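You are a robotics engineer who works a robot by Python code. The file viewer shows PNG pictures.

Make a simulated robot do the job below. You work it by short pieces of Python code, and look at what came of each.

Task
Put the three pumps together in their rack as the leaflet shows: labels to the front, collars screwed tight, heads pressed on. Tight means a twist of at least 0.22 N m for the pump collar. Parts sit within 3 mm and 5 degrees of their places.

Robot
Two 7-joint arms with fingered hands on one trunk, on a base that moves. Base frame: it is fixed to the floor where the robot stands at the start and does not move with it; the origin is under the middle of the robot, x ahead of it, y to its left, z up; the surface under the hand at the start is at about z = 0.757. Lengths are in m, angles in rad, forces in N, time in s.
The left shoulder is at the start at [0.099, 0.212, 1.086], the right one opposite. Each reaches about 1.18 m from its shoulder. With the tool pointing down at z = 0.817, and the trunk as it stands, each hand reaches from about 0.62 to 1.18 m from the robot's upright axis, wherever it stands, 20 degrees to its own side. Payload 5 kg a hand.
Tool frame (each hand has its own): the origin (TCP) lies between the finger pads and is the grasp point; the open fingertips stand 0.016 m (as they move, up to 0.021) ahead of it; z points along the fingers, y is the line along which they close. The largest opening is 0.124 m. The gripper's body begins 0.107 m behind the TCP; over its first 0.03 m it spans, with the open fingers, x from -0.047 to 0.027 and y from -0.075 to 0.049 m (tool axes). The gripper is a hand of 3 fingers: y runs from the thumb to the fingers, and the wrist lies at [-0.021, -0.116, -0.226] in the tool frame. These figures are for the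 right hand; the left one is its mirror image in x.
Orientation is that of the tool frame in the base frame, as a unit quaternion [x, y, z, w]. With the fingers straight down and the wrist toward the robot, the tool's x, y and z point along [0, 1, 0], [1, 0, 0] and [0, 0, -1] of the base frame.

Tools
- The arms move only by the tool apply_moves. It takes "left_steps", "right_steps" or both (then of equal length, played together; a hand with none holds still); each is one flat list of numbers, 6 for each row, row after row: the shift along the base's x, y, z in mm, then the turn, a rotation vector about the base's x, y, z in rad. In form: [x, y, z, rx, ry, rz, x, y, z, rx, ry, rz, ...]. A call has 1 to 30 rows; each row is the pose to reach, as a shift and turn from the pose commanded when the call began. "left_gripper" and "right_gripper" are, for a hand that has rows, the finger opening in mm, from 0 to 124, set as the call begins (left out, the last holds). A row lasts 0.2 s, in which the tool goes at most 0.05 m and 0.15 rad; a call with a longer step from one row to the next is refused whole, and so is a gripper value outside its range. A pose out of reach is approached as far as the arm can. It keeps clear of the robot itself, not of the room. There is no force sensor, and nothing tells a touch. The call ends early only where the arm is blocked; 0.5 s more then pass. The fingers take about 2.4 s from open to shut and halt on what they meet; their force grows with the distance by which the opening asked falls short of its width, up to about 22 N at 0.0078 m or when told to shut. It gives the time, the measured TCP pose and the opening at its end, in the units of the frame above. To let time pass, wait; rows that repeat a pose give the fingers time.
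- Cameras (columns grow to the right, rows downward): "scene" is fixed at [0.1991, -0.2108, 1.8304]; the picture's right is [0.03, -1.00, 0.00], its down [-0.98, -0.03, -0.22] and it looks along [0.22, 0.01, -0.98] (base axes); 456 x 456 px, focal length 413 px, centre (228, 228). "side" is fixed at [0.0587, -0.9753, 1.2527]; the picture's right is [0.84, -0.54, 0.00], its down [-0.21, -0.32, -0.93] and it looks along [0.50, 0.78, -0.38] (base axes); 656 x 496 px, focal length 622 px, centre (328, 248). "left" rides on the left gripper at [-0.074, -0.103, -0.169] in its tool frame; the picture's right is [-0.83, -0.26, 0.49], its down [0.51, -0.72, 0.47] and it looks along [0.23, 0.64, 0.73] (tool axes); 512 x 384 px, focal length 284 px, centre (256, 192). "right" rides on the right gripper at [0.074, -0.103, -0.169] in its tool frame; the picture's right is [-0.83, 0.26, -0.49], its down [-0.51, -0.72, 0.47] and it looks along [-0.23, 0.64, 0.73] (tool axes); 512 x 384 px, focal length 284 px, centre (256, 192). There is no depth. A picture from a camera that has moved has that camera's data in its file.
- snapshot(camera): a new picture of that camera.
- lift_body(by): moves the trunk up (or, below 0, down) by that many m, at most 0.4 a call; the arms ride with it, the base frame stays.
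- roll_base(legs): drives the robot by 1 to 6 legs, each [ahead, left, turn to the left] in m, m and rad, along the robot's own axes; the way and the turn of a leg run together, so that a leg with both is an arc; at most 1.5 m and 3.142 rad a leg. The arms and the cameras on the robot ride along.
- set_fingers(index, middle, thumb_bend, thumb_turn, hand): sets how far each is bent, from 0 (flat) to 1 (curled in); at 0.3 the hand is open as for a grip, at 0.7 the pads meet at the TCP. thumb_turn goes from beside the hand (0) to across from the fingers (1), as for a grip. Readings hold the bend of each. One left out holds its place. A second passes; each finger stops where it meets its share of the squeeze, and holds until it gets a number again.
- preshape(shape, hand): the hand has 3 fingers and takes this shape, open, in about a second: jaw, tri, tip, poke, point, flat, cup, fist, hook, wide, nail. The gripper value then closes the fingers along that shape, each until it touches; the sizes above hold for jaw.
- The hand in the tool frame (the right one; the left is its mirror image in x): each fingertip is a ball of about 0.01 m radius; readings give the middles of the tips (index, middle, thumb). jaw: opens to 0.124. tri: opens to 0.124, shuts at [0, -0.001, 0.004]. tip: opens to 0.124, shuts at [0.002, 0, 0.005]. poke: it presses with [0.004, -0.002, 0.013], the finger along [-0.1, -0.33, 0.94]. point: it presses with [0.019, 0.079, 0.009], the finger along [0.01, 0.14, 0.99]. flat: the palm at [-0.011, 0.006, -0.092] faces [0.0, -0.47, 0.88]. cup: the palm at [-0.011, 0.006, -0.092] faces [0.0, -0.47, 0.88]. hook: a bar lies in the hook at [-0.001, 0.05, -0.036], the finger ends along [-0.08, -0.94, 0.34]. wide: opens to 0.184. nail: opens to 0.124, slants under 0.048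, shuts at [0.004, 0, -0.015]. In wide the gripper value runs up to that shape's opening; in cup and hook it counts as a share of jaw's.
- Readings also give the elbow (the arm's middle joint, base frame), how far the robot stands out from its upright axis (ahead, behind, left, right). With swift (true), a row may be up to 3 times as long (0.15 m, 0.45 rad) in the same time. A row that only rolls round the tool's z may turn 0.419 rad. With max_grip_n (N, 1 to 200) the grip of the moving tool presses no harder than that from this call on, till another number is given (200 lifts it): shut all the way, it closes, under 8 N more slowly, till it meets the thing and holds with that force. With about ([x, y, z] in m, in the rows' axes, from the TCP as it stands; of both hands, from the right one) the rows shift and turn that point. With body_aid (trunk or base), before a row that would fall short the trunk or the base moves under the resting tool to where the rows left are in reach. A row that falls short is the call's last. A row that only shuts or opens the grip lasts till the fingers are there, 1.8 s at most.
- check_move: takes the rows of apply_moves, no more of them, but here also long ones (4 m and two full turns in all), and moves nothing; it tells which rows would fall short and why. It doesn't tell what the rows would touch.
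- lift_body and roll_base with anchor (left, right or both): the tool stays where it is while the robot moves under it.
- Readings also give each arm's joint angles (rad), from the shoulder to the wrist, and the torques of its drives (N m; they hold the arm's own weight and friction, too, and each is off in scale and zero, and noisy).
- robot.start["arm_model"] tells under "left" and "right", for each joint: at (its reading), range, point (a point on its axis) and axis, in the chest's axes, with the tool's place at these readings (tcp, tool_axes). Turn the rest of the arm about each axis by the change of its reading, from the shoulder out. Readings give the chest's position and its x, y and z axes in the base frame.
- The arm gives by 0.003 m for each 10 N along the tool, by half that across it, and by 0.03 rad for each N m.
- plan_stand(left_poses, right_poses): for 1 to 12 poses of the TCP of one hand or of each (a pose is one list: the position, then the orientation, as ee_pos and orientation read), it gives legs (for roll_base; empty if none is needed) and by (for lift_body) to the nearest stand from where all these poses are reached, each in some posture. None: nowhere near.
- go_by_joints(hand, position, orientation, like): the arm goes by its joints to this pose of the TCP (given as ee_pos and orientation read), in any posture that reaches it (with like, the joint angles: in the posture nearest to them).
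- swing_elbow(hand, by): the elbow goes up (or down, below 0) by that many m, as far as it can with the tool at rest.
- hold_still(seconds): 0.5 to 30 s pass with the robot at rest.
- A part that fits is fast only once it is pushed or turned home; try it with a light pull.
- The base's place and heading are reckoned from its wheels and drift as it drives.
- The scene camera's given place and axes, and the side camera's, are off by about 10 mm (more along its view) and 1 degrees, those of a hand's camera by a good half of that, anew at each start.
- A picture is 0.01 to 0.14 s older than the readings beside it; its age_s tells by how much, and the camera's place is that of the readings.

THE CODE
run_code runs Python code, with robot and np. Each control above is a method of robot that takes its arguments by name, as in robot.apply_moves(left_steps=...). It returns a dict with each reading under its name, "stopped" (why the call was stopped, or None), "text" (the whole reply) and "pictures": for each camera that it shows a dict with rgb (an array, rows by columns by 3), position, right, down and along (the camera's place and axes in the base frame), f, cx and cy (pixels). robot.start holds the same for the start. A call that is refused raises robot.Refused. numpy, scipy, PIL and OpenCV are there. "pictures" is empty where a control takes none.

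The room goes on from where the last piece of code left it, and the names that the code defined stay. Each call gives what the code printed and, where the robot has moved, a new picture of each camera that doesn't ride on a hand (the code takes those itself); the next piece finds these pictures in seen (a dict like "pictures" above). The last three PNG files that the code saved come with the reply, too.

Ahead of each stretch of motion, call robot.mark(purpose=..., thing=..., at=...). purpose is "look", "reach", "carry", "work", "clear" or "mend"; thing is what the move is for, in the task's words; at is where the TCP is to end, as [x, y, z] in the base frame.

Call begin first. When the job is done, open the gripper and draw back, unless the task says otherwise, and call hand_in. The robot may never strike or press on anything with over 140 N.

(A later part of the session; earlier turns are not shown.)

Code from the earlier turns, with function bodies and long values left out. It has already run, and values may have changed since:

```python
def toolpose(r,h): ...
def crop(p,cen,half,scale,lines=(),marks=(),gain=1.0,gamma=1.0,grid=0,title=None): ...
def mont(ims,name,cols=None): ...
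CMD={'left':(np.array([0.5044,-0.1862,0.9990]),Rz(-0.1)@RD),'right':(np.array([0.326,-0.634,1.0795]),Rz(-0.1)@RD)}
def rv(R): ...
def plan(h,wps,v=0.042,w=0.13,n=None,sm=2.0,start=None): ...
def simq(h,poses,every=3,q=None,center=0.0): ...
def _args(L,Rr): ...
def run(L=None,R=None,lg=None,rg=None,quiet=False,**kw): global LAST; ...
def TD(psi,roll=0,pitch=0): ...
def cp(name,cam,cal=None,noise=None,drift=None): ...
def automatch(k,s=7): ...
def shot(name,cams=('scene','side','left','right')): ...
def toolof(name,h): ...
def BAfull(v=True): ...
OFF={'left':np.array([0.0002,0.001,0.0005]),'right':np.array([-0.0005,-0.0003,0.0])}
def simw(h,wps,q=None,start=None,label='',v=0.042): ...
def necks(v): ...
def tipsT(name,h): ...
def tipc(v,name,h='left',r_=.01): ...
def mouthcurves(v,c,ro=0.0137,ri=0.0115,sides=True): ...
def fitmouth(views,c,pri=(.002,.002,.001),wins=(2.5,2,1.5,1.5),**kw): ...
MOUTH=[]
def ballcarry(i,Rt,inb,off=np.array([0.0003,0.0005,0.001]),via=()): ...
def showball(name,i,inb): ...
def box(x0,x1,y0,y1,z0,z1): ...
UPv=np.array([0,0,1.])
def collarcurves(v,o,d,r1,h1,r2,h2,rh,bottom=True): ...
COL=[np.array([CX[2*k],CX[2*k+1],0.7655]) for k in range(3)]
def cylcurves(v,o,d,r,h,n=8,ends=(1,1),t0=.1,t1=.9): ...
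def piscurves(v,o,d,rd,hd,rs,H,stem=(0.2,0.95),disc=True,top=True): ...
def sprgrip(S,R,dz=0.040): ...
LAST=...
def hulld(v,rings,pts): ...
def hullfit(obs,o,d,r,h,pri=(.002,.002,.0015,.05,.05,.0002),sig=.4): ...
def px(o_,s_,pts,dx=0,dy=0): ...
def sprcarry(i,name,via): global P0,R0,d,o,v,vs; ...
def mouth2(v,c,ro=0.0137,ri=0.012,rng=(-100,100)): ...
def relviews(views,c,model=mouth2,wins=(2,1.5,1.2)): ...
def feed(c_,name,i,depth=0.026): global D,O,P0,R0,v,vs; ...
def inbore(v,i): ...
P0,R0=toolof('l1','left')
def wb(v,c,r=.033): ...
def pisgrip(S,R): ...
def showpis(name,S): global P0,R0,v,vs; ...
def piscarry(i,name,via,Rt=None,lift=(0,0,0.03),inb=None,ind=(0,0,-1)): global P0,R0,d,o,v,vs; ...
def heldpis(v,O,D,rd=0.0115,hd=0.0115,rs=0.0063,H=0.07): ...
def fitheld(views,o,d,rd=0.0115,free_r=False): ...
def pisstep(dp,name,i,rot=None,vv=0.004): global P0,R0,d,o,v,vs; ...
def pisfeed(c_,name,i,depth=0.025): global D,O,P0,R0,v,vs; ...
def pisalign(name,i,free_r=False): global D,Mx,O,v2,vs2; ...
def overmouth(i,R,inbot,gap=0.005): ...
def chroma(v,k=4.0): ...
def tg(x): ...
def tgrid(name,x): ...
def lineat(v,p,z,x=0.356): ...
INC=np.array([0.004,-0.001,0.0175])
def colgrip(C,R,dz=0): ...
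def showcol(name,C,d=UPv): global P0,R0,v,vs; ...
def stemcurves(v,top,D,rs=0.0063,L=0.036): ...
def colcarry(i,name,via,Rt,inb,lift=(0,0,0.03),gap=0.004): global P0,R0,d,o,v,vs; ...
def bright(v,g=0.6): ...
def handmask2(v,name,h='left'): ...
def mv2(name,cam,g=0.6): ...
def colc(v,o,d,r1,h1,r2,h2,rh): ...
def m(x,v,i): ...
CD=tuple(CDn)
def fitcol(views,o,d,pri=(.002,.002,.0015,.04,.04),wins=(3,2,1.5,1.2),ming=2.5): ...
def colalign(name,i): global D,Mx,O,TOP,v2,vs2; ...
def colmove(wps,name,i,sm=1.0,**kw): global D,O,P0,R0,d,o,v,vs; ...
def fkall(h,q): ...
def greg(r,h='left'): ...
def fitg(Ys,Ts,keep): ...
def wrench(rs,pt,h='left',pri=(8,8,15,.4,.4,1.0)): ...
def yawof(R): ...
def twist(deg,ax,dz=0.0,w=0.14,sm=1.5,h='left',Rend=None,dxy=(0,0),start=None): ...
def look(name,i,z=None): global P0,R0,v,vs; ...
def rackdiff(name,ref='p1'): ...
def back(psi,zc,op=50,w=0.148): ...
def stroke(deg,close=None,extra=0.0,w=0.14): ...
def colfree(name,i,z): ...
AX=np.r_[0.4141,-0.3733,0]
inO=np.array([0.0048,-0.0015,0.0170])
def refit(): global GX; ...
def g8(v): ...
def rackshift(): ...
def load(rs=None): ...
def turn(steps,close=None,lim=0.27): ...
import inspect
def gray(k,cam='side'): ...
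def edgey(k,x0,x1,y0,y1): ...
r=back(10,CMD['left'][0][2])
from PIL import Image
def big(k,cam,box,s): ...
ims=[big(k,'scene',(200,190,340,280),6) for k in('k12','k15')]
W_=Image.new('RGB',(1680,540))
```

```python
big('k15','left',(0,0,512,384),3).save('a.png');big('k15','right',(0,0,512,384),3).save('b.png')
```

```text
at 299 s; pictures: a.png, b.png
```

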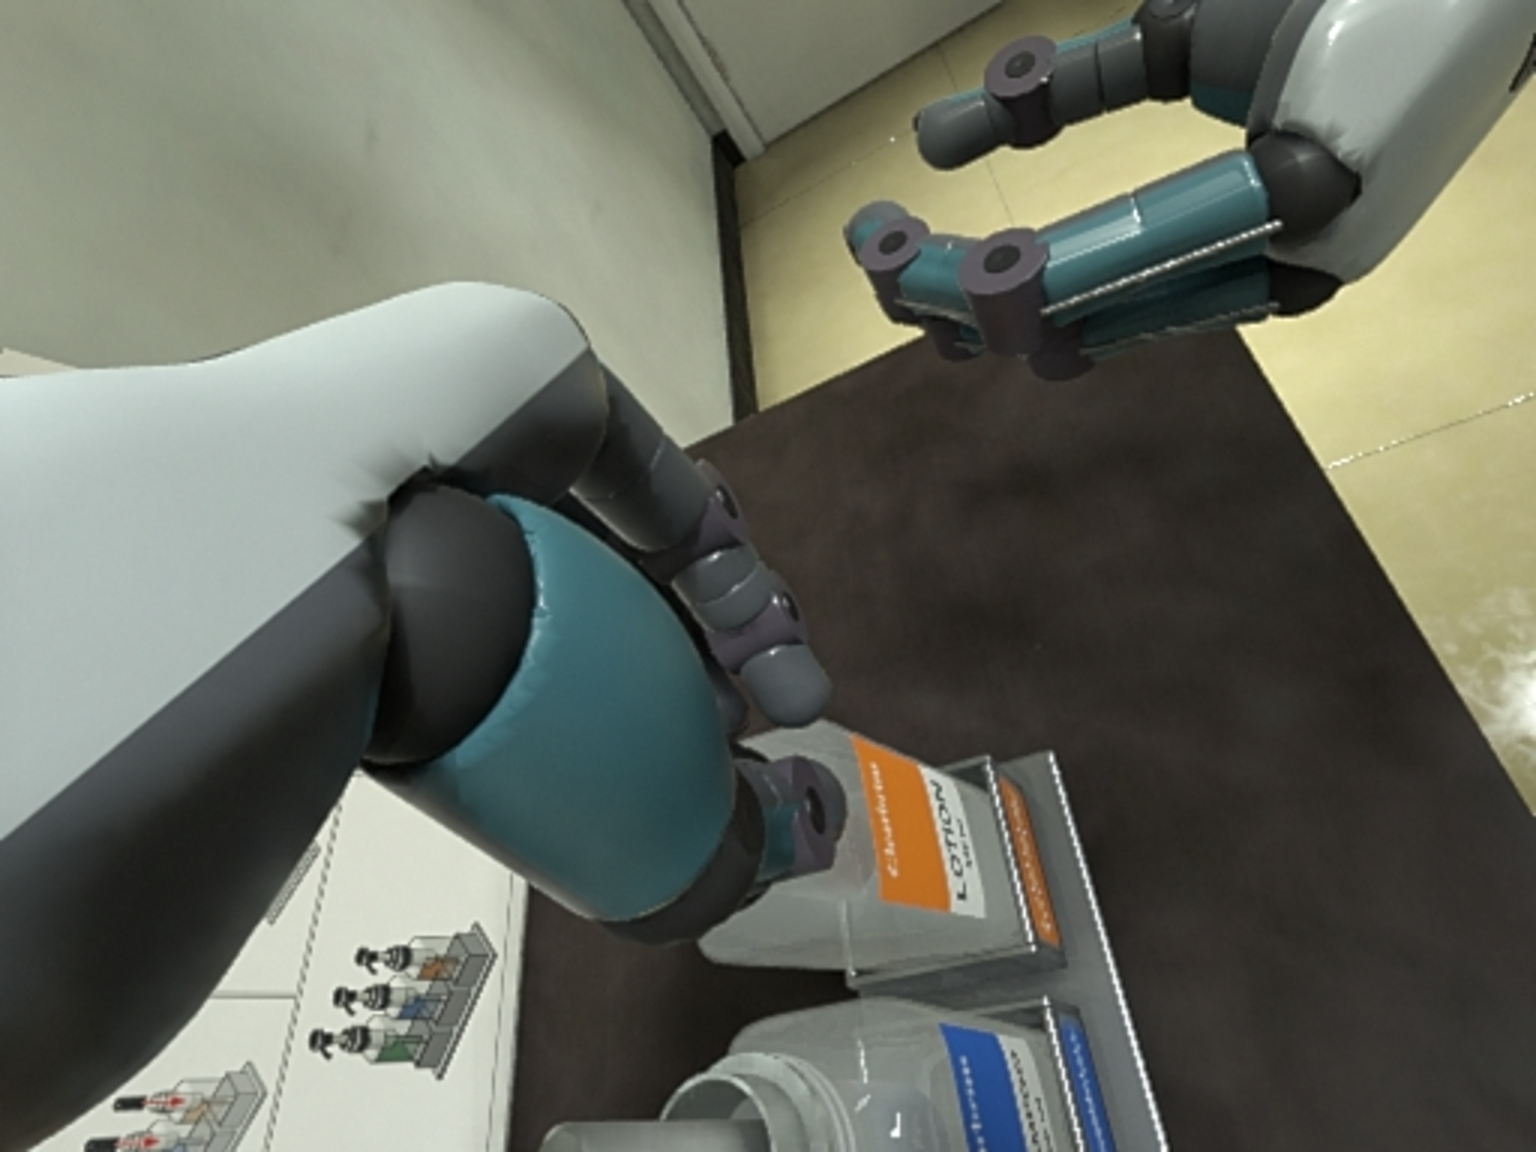

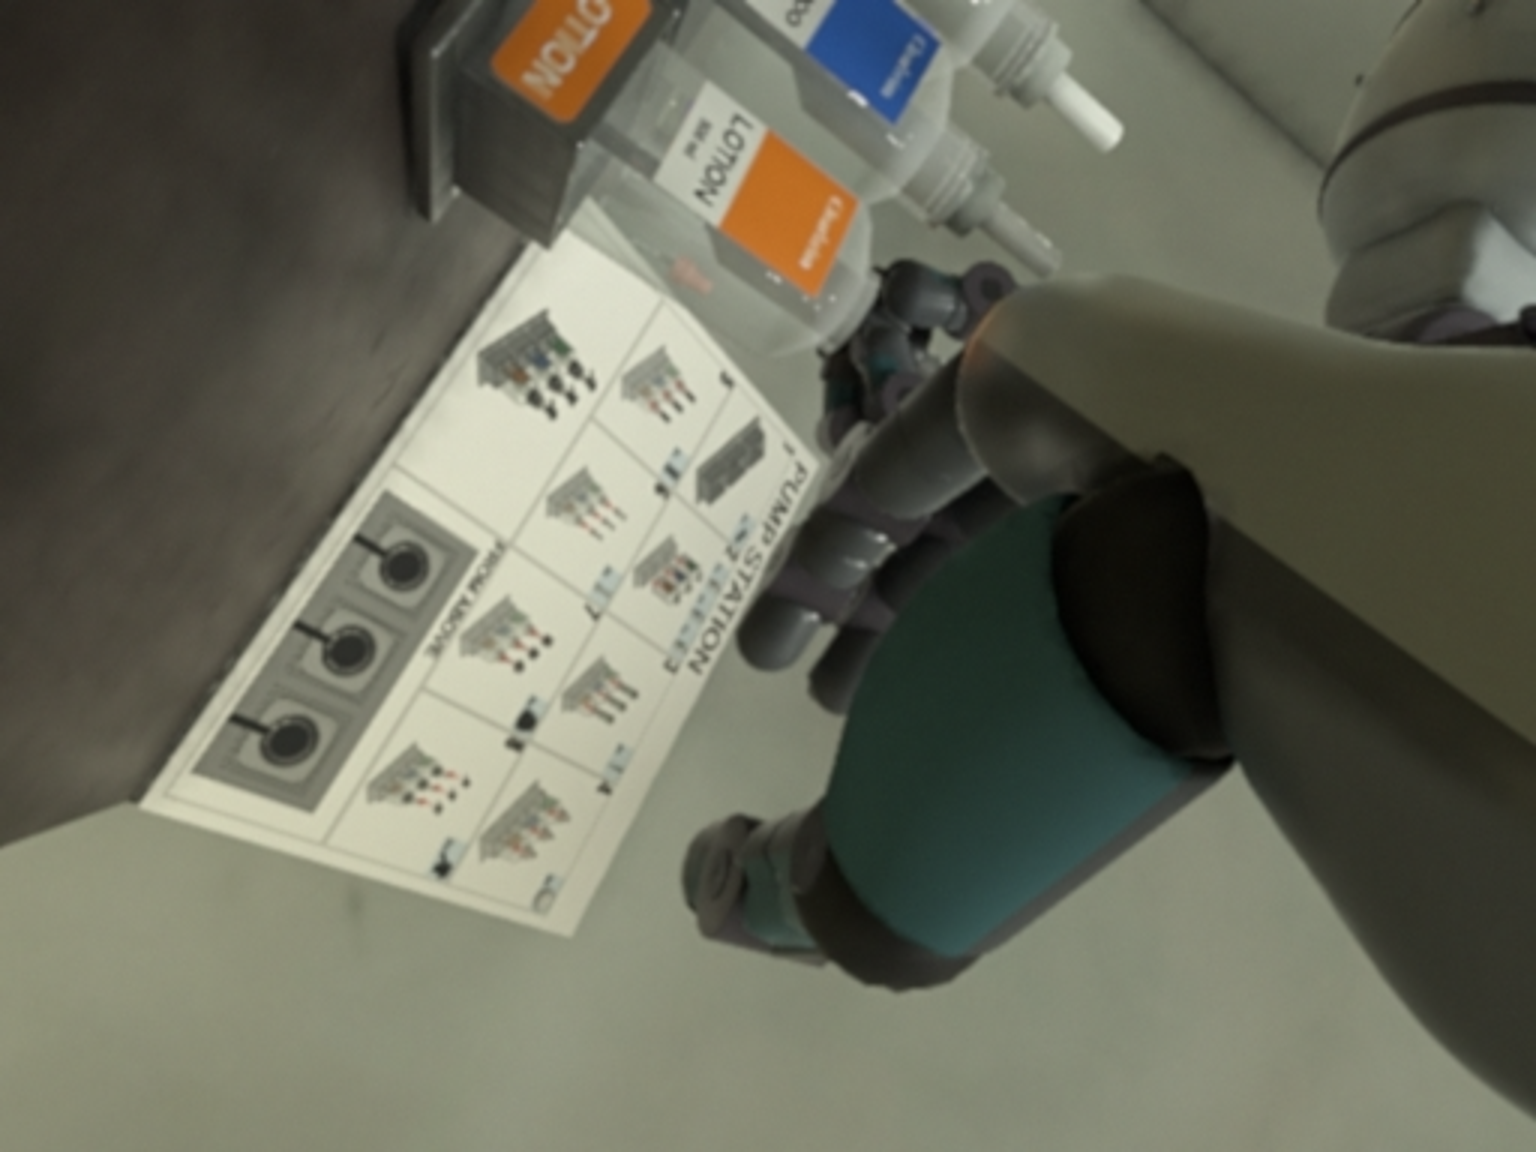

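```python
robot.mark(purpose='mend',thing='collar',at=[float(x) for x in CMD['left'][0]])
r=run(L=[CMD['left']]*4,lg=50)
print(np.round(load()[0],2),rackshift())
look('k16',2)
ims=[big(k,'side',(200,180,380,430),4) for k in('k12','k16')]
W_=Image.new('RGB',(1440,1000));W_.paste(ims[0],(0,0));W_.paste(ims[1],(720,0));W_.save('b.png')
```

```text
left t 300.5 pos [ 0.4096 -0.3744  0.9271] dev mm [-0.3  1.6  1.5] mrad [ 3. -4.  1.] w 0.0509 q [1.555, 0.646, -1.485, 2.03, 1.19, -0.932, 0.084] elb [0.2788, 0.1676, 1.1589]
   tips [[-0.008, 0.0337, 0.005], [0.0153, 0.0345, 0.0059], [-0.0002, -0.0357, 0.0044]] bend [0.55, 0.54, 0.53, 1.0] tq [38.1, 2.52, 17.52, 9.85, -0.13, 0.81, 0.0]
[ 0.76 -1.81  1.22  0.61  0.38 -0.1 ] [ 0.02 -0.    0.21 -0.01]
('k16', 'left') table (14, array([-0.4, -2.1])) leaflet (5, array([ 0.7, -2.9]))
yaw -74.9 [0.3676 1.0593 0.8654]
collar [ 0.4145 -0.3722  0.9095] wrench [ 0.76 -1.81  1.22  0.61  0.38 -0.1 ]
a.png [((199, 197, 7), (0, 0)), ((262, 231, 10), (800, 0))]
at 301 s; pictures: scene, side, a.png, b.png
```

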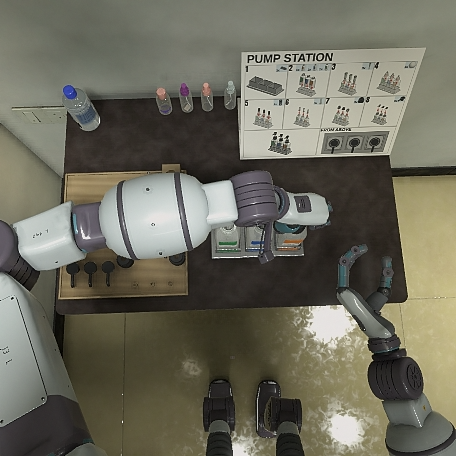

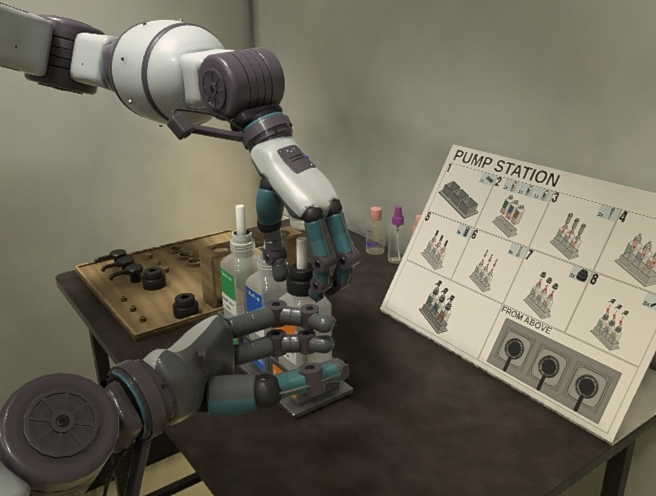

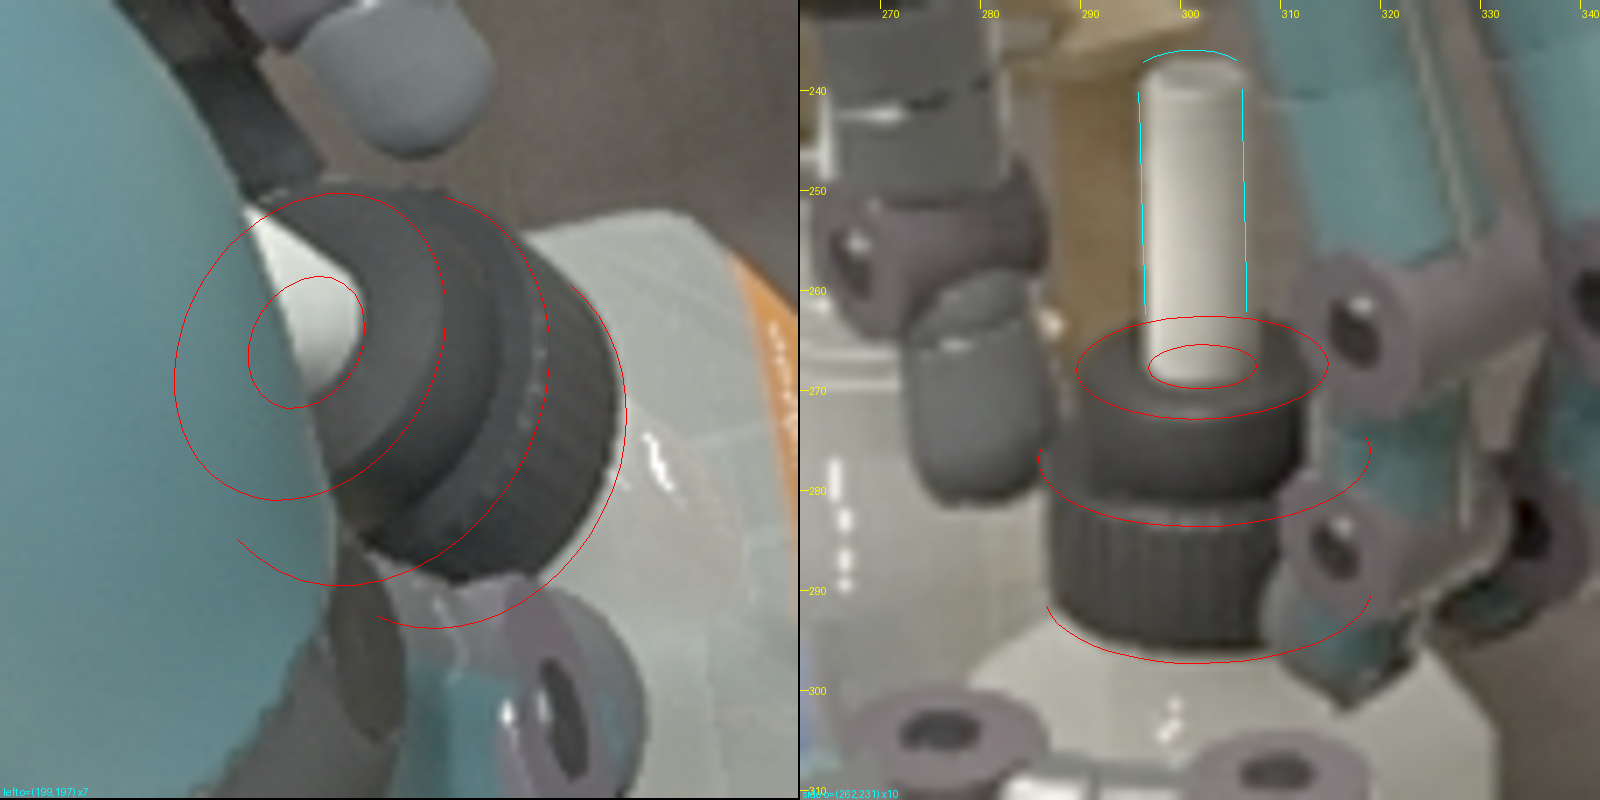

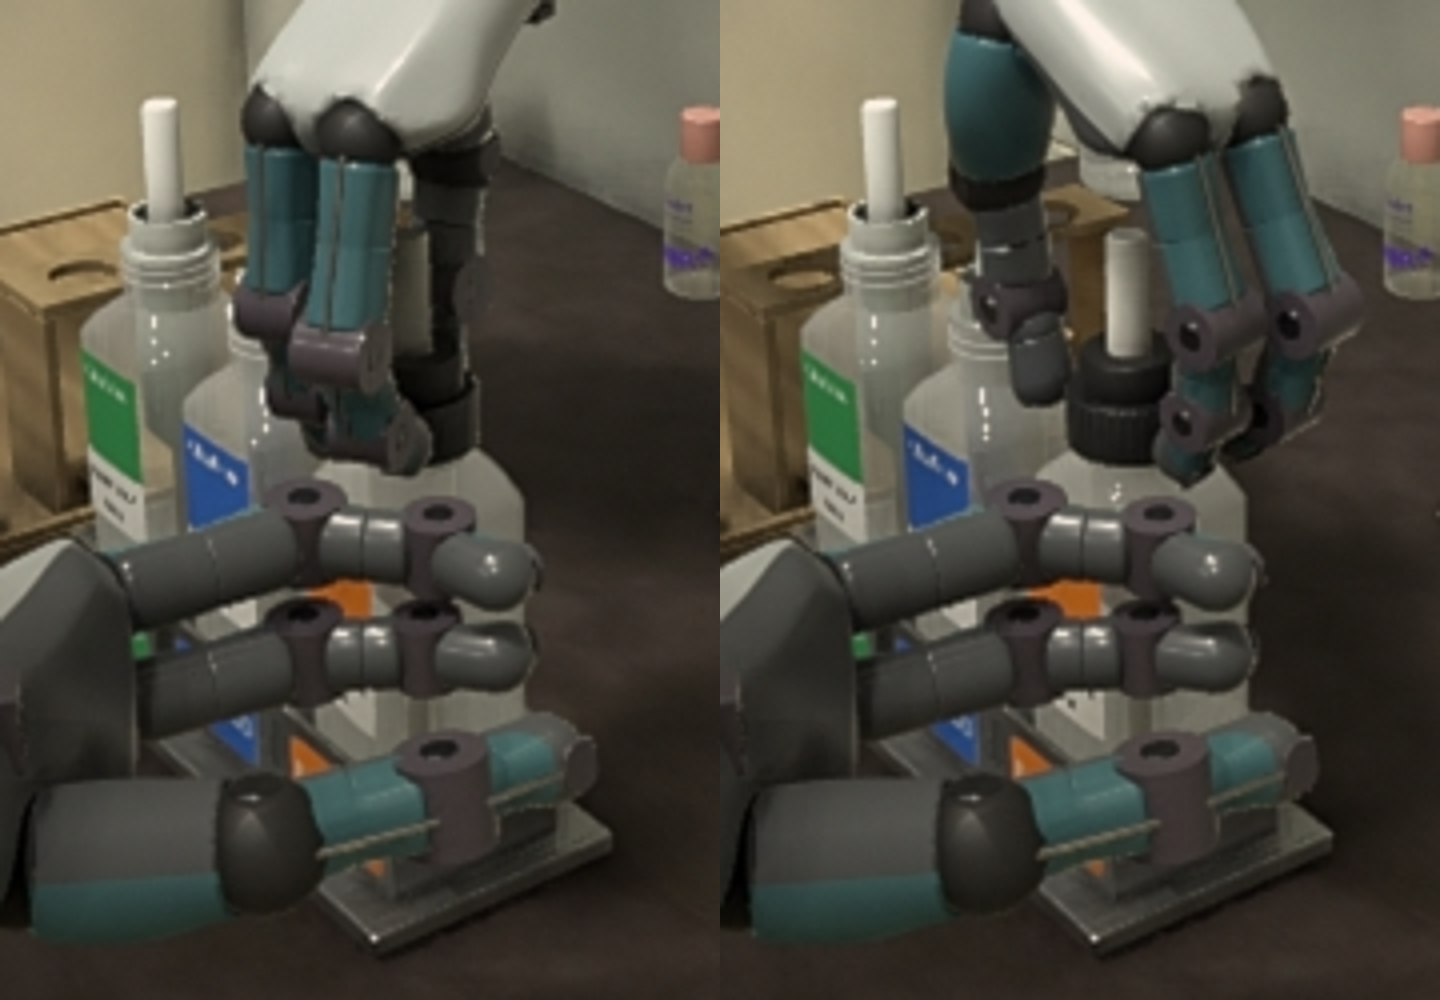

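```python
for k in ['k9','k11','k13','k16']:print(k,np.round(edgey(k,296,305,288,302).mean(),2))
x=colfree('k16',2,0.9106);print('in tool',R0.T@(x[:3]-P0))
OPEN0=[LAST]
def nip(deg,N,xt=None,wait=3):
    "close firmly (collar at tool x = xt) and twist a little"
    p0,R_=CMD['left']
    if xt is not None:p0=np.r_[AX[:2]-(R_@np.array([xt,inO[1],0]))[:2],p0[2]]
    a=np.r_[AX[:2],p0[2]]
    PL=[(p0,R_)]*wait+twist(-deg,a,0,w=0.1,sm=1.0,start=(p0,R_))
    robot.mark(purpose='work',thing='collar',at=[float(x) for x in PL[-1][0]])
    r=run(L=PL,lg=0,max_grip_n=N);print(np.round(load()[0],2),rackshift());return r
r=nip(13,20,0.0025)
HOLD=[r]
for k in range(2):
    LAST=robot.hold_still(seconds=0.5);HOLD.append(LAST);print(LAST['left_joint torques'],np.round(load()[0],2),np.round(rv(toolpose(LAST,'left')[1]@CMD['left'][1].T)*1000,1),LAST['left_fingertips'])
print(np.round(load(HOLD),2))
look('k17',2)
```

```text
k9 294.32
k11 295.41
k13 296.59
k16 297.19
fit [(40, 78, 0.13), (46, 78, 0.18)]
collar [ 0.4147 -0.3732  0.9106 -0.0144  0.0062] [0.12 0.17 0.15 5.86 6.92]
b.png [((196, 194, 7), (0, 0)), ((270, 246, 12), (798, 0))]
in tool [ 0.0048 -0.0005  0.0159]
left t 302.4 pos [ 0.4116 -0.3765  0.9254] dev mm [-0.1 -1.6 -0.2] mrad [-2. -0.  5.] w 0.0315 q [1.585, 0.628, -1.497, 1.958, 1.421, -0.923, -0.262] elb [0.2888, 0.1628, 1.1691]
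   tips [[-0.0076, 0.0247, 0.0055], [0.0159, 0.0233, 0.0047], [-0.0034, -0.0289, 0.0028]] bend [0.61, 0.62, 0.58, 1.0] tq [37.24, 2.16, 16.24, 11.23, 0.61, 0.55, -0.08]
[-2.89 -0.69 -0.45  0.15 -0.03 -0.17] [0.02 0.   0.21 0.  ]
[37.56, 2.58, 16.0, 11.3, 0.54, 0.62, -0.1] [-3.08 -0.12 -0.4  -0.01 -0.15 -0.11] [-0.  -0.   5.1] [[-0.0076, 0.0247, 0.0055], [0.0159, 0.0233, 0.0047], [-0.0034, -0.0289, 0.0028]]
[37.23, 2.91, 16.35, 10.88, 0.53, 0.7, -0.08] [-2.43  0.16 -0.65 -0.17 -0.03 -0.13] [-0.  -0.   5.1] [[-0.0076, 0.0247, 0.0055], [0.0159, 0.0233, 0.0047], [-0.0026, -0.029, 0.0022]]
[[-2.89 -0.18 -0.49 -0.02 -0.09 -0.12]
 [ 0.56  0.49  0.39  0.12  0.14  0.09]]
('k17', 'left') table (11, array([ 0.3, -1.2])) leaflet (6, array([ 2.9, -1. ]))
yaw -87.6 [0.6716 0.5324 0.5896]
collar [ 0.4171 -0.3726  0.9092] wrench [-2.43  0.16 -0.65 -0.17 -0.03 -0.13]
a.png [((199, 197, 7), (0, 0)), ((262, 231, 10), (800, 0))]
at 303 s; pictures: scene, side, b.png, a.png
```

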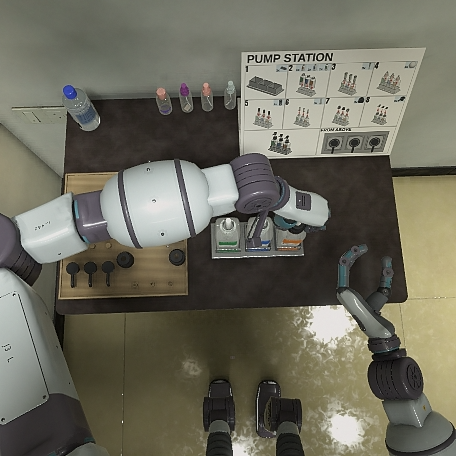

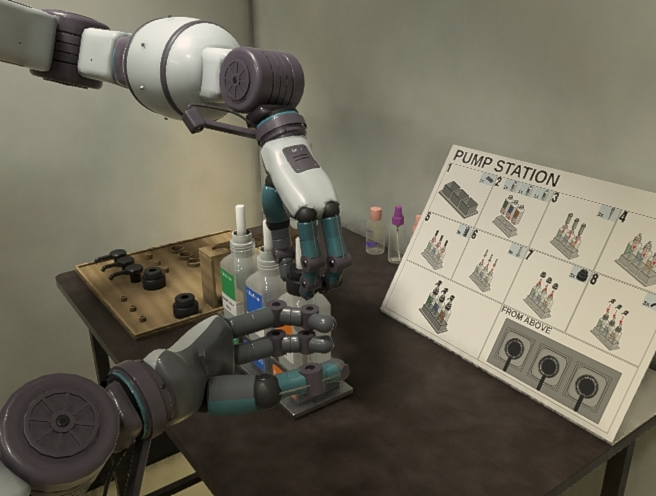

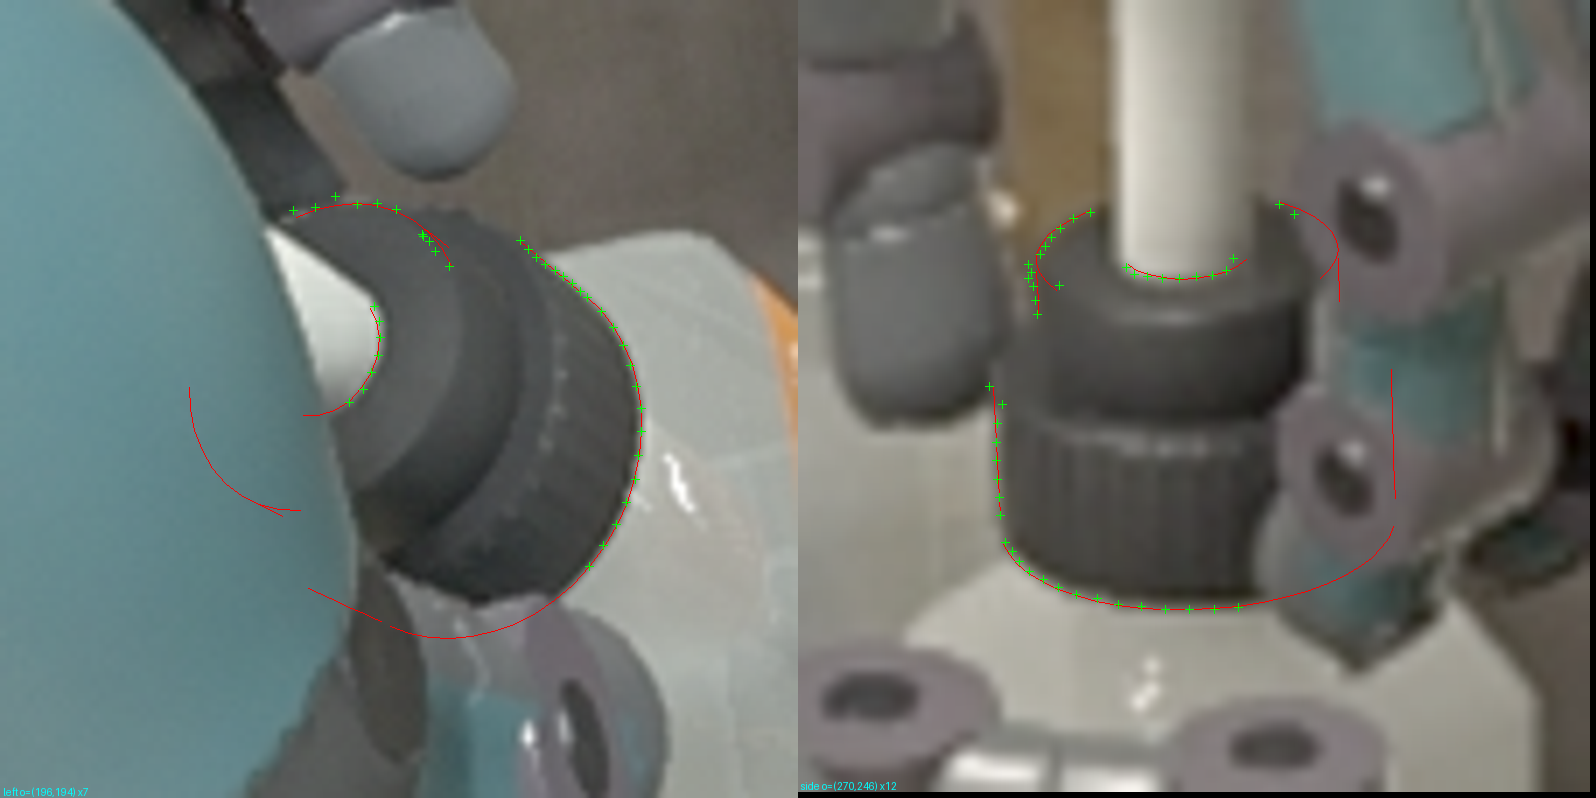

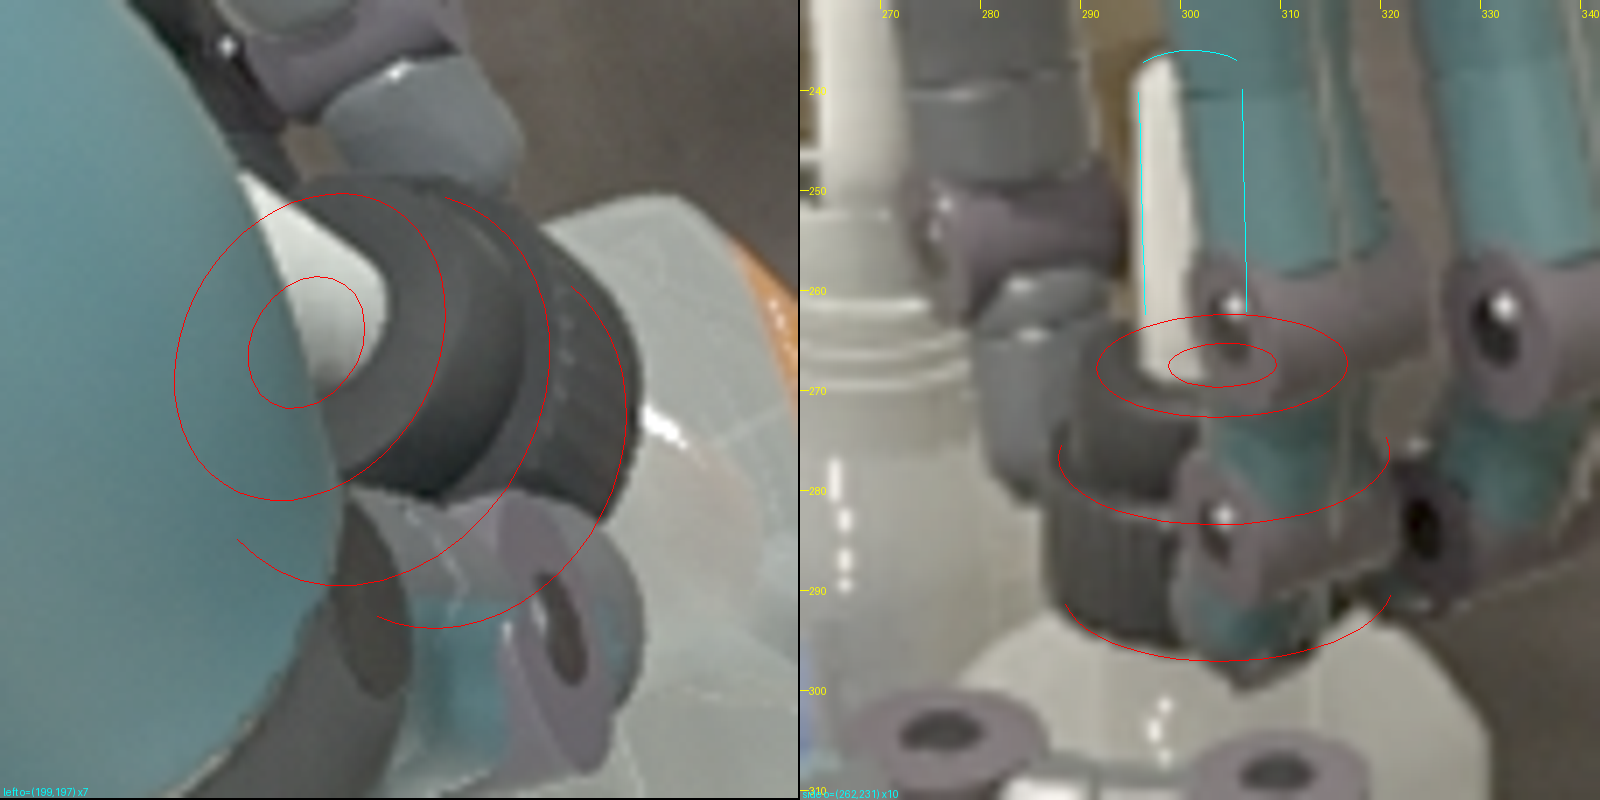

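```python
def more(deg,n=2):
    global LAST,HOLD
    p0,R_=CMD['left'];a=np.r_[AX[:2],p0[2]]
    PL=twist(-deg,a,0,w=0.1,sm=1.0)
    robot.mark(purpose='work',thing='collar',at=[float(x) for x in PL[-1][0]])
    r=run(L=PL);HOLD=[r];print(np.round(load()[0],2),rackshift())
    for k in range(n):
        LAST=robot.hold_still(seconds=0.5);HOLD.append(LAST);print(LAST['left_joint torques'],np.round(load()[0],2),np.round(rv(toolpose(LAST,'left')[1]@CMD['left'][1].T)*1000,1),LAST['left_fingertips'])
    print(np.round(load(HOLD),2))
more(14,1)
look('k18',2)
c=np.r_[MOUTH[2][:2],0.922]
mont([crop(cp(k,'side'),c,(26,26),10,gamma=.45,grid=5) for k in ('k16','k17','k18')]+[crop(cp(k,'left'),c,(43,43),6,gamma=.45) for k in ('k16','k17','k18')],'b.png',3)
```

```text
left t 304.8 pos [ 0.4104 -0.3745  0.9267] dev mm [-0.9 -0.3  1.1] mrad [-6. -3. 17.] w 0.0306 q [1.599, 0.602, -1.496, 1.894, 1.613, -0.981, -0.585] elb [0.2965, 0.1492, 1.1722]
   tips [[-0.0076, 0.0247, 0.0055], [0.0159, 0.0233, 0.0047], [-0.0031, -0.0288, 0.0034]] bend [0.61, 0.61, 0.58, 1.0] tq [38.54, 1.5, 16.93, 10.04, 0.82, 0.15, -0.39]
[-0.32 -1.25 -0.41  0.27  0.47 -0.82] [ 0.01 -0.    0.22  0.01]
[39.57, 3.32, 17.75, 9.19, 0.13, 0.73, -0.51] [ 1.15  0.39 -0.33 -0.28  0.03 -0.46] [-6.2 -1.4 17.1] [[-0.0079, 0.0227, 0.0044], [0.0158, 0.0236, 0.0049], [-0.0018, -0.0287, 0.0026]]
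[[ 0.58 -0.49 -0.38  0.01  0.3  -0.67]
 [ 0.67  0.57  0.46  0.14  0.17  0.11]]
('k18', 'left') table (11, array([ 0. , -1.6])) leaflet (8, array([ 1.1, -2.7]))
yaw -101.0 [-0.5525  0.9793  0.8629]
collar [ 0.4158 -0.3728  0.9095] wrench [ 1.15  0.39 -0.33 -0.28  0.03 -0.46]
a.png [((199, 197, 7), (0, 0)), ((262, 231, 10), (800, 0))]
b.png [((276, 255, 10), (0, 0)), ((276, 255, 10), (520, 0)), ((276, 255, 10), (1040, 0)), ((212, 212, 6), (0, 520)), ((216, 211, 6), (520, 520)), ((214, 211, 6), (1040, 520))]
at 305 s; pictures: scene, side, a.png, b.png
```

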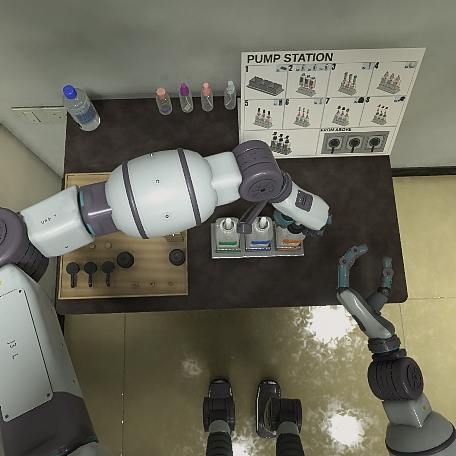

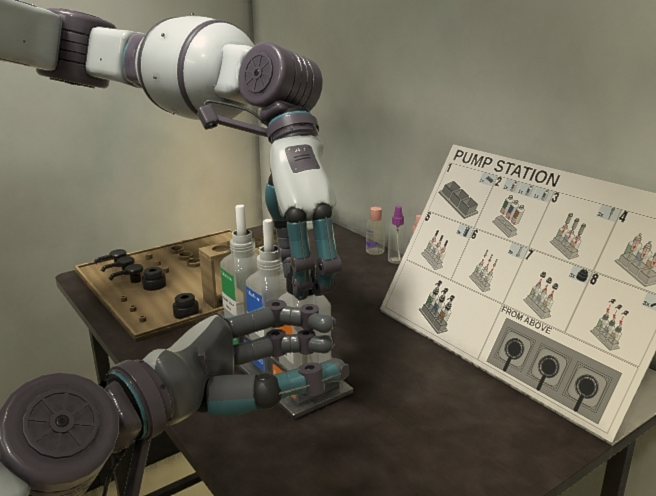

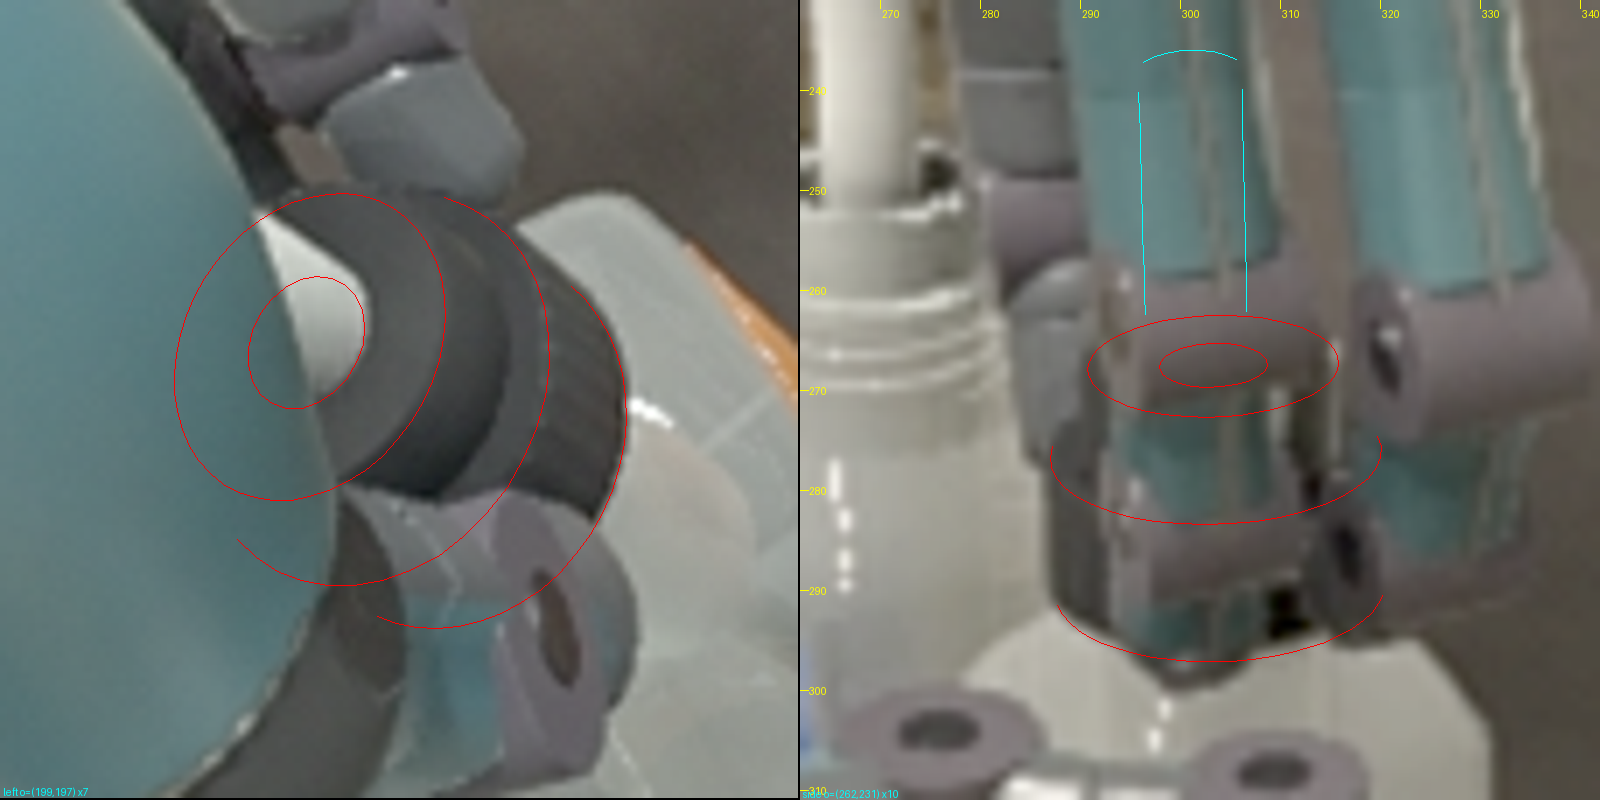

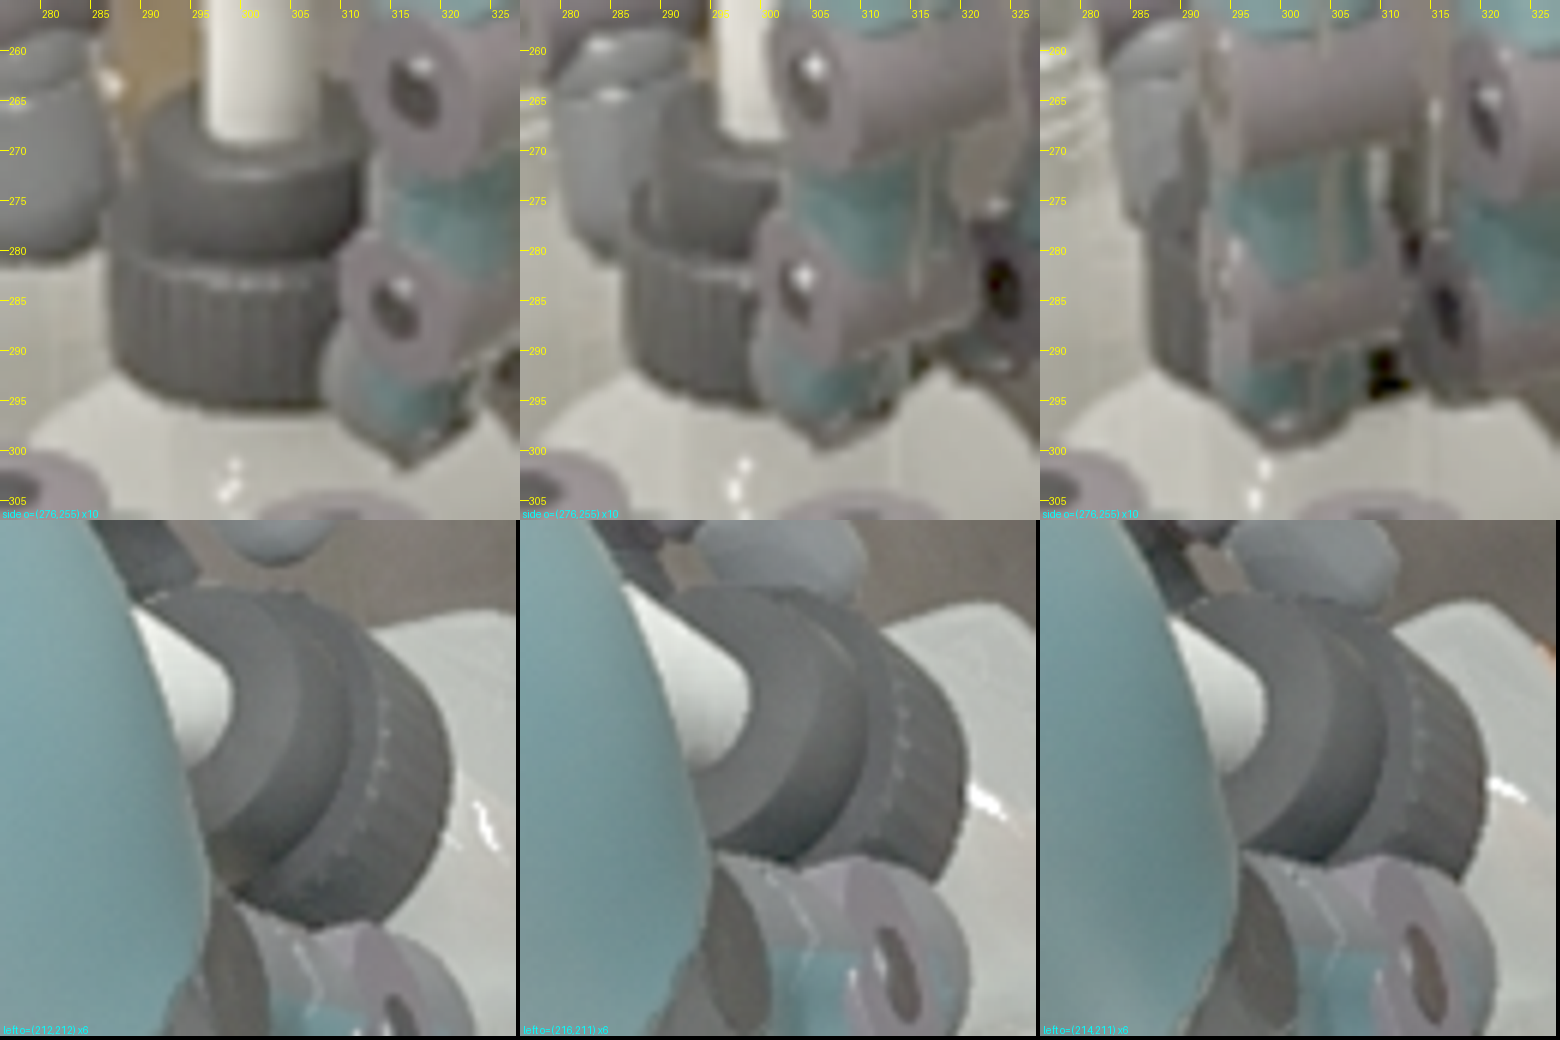

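```python
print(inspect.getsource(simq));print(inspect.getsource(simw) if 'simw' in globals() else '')
print(INC,OFF,COL)
p0,R_=CMD['left']
for psi in(-90,-105,-120):
    Rg=TD(psi);g=colgrip(COL[2],Rg,0.004);print(psi,g,g+OFF['left'])
    PL=plan('left',[(p0,None),(p0+[0,0,0.082],None,0.03),((0.372,-0.17,1.012),Rg,0.045),(g+[-0.008,0.012,0.13],Rg,0.045),(g+[0,0,0.03],Rg,0.04),(g,Rg,0.018)],sm=1.5)
    print(len(PL));simq('left',PL,3)
```

```text
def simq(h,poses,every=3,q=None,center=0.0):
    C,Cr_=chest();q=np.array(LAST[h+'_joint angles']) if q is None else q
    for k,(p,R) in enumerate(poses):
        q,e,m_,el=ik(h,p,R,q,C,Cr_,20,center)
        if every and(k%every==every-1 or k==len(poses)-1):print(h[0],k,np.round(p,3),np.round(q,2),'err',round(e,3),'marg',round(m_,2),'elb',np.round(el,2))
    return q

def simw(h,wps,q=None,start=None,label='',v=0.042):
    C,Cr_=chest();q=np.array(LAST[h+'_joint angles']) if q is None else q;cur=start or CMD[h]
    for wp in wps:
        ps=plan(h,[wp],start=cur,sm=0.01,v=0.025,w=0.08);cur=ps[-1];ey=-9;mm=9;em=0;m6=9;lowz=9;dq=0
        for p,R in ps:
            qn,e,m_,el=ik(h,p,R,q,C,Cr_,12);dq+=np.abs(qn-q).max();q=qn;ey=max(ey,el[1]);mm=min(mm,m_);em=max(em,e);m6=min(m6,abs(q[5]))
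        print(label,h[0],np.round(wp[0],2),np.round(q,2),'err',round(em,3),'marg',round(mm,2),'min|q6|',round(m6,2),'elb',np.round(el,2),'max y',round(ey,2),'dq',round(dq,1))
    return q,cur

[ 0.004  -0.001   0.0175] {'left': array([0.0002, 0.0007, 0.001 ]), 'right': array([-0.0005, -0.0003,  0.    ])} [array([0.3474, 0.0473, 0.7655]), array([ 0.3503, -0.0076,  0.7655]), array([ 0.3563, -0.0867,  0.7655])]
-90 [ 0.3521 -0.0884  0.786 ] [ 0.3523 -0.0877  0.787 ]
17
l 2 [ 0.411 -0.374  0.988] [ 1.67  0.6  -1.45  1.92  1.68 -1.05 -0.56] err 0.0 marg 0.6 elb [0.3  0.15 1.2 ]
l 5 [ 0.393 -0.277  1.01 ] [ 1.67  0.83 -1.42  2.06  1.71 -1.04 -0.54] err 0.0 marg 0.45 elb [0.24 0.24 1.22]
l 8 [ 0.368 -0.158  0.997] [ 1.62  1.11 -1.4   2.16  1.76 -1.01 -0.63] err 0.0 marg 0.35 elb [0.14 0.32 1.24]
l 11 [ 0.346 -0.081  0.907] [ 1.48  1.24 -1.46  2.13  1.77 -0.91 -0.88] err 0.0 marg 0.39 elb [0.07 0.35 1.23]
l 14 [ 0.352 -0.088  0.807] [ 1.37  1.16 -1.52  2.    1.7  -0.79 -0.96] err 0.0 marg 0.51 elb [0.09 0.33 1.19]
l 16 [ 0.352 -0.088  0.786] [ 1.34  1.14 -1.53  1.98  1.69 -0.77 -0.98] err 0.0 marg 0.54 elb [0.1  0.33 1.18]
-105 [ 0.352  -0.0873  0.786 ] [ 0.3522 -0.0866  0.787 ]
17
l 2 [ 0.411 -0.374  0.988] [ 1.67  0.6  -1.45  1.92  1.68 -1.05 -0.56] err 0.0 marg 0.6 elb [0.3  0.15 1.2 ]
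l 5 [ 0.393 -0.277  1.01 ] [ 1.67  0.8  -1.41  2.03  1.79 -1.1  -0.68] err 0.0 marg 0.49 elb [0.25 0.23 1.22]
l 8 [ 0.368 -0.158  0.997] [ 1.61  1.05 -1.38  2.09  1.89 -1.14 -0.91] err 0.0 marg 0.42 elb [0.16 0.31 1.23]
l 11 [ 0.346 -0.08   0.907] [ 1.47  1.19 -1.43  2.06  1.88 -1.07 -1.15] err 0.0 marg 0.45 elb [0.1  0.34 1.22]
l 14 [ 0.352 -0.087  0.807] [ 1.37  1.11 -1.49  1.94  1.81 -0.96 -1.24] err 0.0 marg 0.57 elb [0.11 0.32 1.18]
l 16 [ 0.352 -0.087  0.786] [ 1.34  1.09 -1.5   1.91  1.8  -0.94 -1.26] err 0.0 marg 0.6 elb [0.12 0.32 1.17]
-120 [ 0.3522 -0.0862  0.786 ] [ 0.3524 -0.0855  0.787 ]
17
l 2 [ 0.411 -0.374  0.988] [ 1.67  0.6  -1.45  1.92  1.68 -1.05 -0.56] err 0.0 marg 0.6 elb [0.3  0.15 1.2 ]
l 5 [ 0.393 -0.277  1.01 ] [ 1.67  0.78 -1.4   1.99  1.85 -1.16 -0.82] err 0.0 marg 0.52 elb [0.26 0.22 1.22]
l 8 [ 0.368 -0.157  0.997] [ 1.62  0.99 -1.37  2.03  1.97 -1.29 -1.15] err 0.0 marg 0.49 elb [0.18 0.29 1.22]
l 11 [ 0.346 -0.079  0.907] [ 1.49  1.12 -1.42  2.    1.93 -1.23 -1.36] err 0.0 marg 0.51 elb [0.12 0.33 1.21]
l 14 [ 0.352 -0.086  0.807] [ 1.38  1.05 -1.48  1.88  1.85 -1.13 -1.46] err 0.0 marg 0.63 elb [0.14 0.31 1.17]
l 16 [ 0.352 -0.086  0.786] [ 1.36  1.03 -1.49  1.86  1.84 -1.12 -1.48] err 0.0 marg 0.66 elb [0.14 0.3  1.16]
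at 305 s; pictures: none, as the robot has not moved
```

```python
p0,R_=CMD['left'];Rg=TD(-95);g=colgrip(COL[2],Rg,0.004)
PL=[CMD['left']]*2+plan('left',[(p0+[0,0,0.085],None,0.03),((0.372,-0.17,1.014),Rg,0.045),(g+[-0.008,0.012,0.13],Rg,0.045),(g+[-0.001,0.001,0.05],Rg,0.04),(g+[0,0,0.016],Rg,0.02)],sm=1.5)
print(len(PL),np.round([p for p,_ in PL],3))
c=robot.check_move(**_args(PL,None));print(c['text']);assert 'every row' in c['text']
robot.mark(purpose='reach',thing='collar',at=[float(x) for x in g])
r=run(L=PL,lg=52)
shot('q1',('scene','side','left','right'));automatch(('q1','left'));BAfull(None)
v=cp('q1','left');vs=cp('q1','side');P0,R0=toolof('q1','left');print((P0-CMD['left'][0])*1000,rackshift())
mont([crop(w,COL[2]+[0,0,.015],hf,s_,[c for c,_ in colc(w,COL[2],UPv,*CD)],gamma=.6) for w,hf,s_ in((v,(80,80),5),(vs,(44,44),9))],'a.png')
```

```text
18 [[ 0.411 -0.374  0.926]
 [ 0.411 -0.374  0.926]
 [ 0.411 -0.374  0.936]
 [ 0.411 -0.374  0.962]
 [ 0.411 -0.374  0.992]
 [ 0.408 -0.356  1.009]
 [ 0.4   -0.315  1.012]
 [ 0.392 -0.271  1.012]
 [ 0.383 -0.228  1.013]
 [ 0.375 -0.185  1.011]
 [ 0.366 -0.15   0.993]
 [ 0.357 -0.12   0.962]
 [ 0.349 -0.091  0.93 ]
 [ 0.346 -0.08   0.895]
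 [ 0.349 -0.084  0.856]
 [ 0.351 -0.087  0.827]
 [ 0.352 -0.088  0.809]
 [ 0.352 -0.088  0.802]]
every row is in reach
left fingertips at the last pose, as now bent (base frame): [[0.342, -0.11, 0.798], [0.366, -0.113, 0.798], [0.352, -0.058, 0.8]]
left t 310.3 pos [ 0.3506 -0.0876  0.8035] dev mm [-1.4  0.4  1.5] mrad [ 0.  6. -3.] w 0.0511 q [1.342, 1.14, -1.491, 1.976, 1.745, -0.857, -1.068] elb [0.0994, 0.3295, 1.1811]
   tips [[-0.0076, 0.0361, 0.0057], [0.0161, 0.036, 0.0049], [0.0, -0.0372, 0.0036]] bend [0.53, 0.53, 0.53, 1.0] tq [27.39, 14.79, 15.04, 10.61, 0.51, 0.2, -0.02]
('q1', 'left') table (18, array([ 0.4, -1.4])) leaflet (0, None)
[-0.6891  0.6407  0.9659] [ 0.02 -0.    0.15  0.  ]
a.png [((187, 181, 5), (0, 0)), ((142, 261, 9), (800, 0))]
at 310 s; pictures: scene, side, a.png
```

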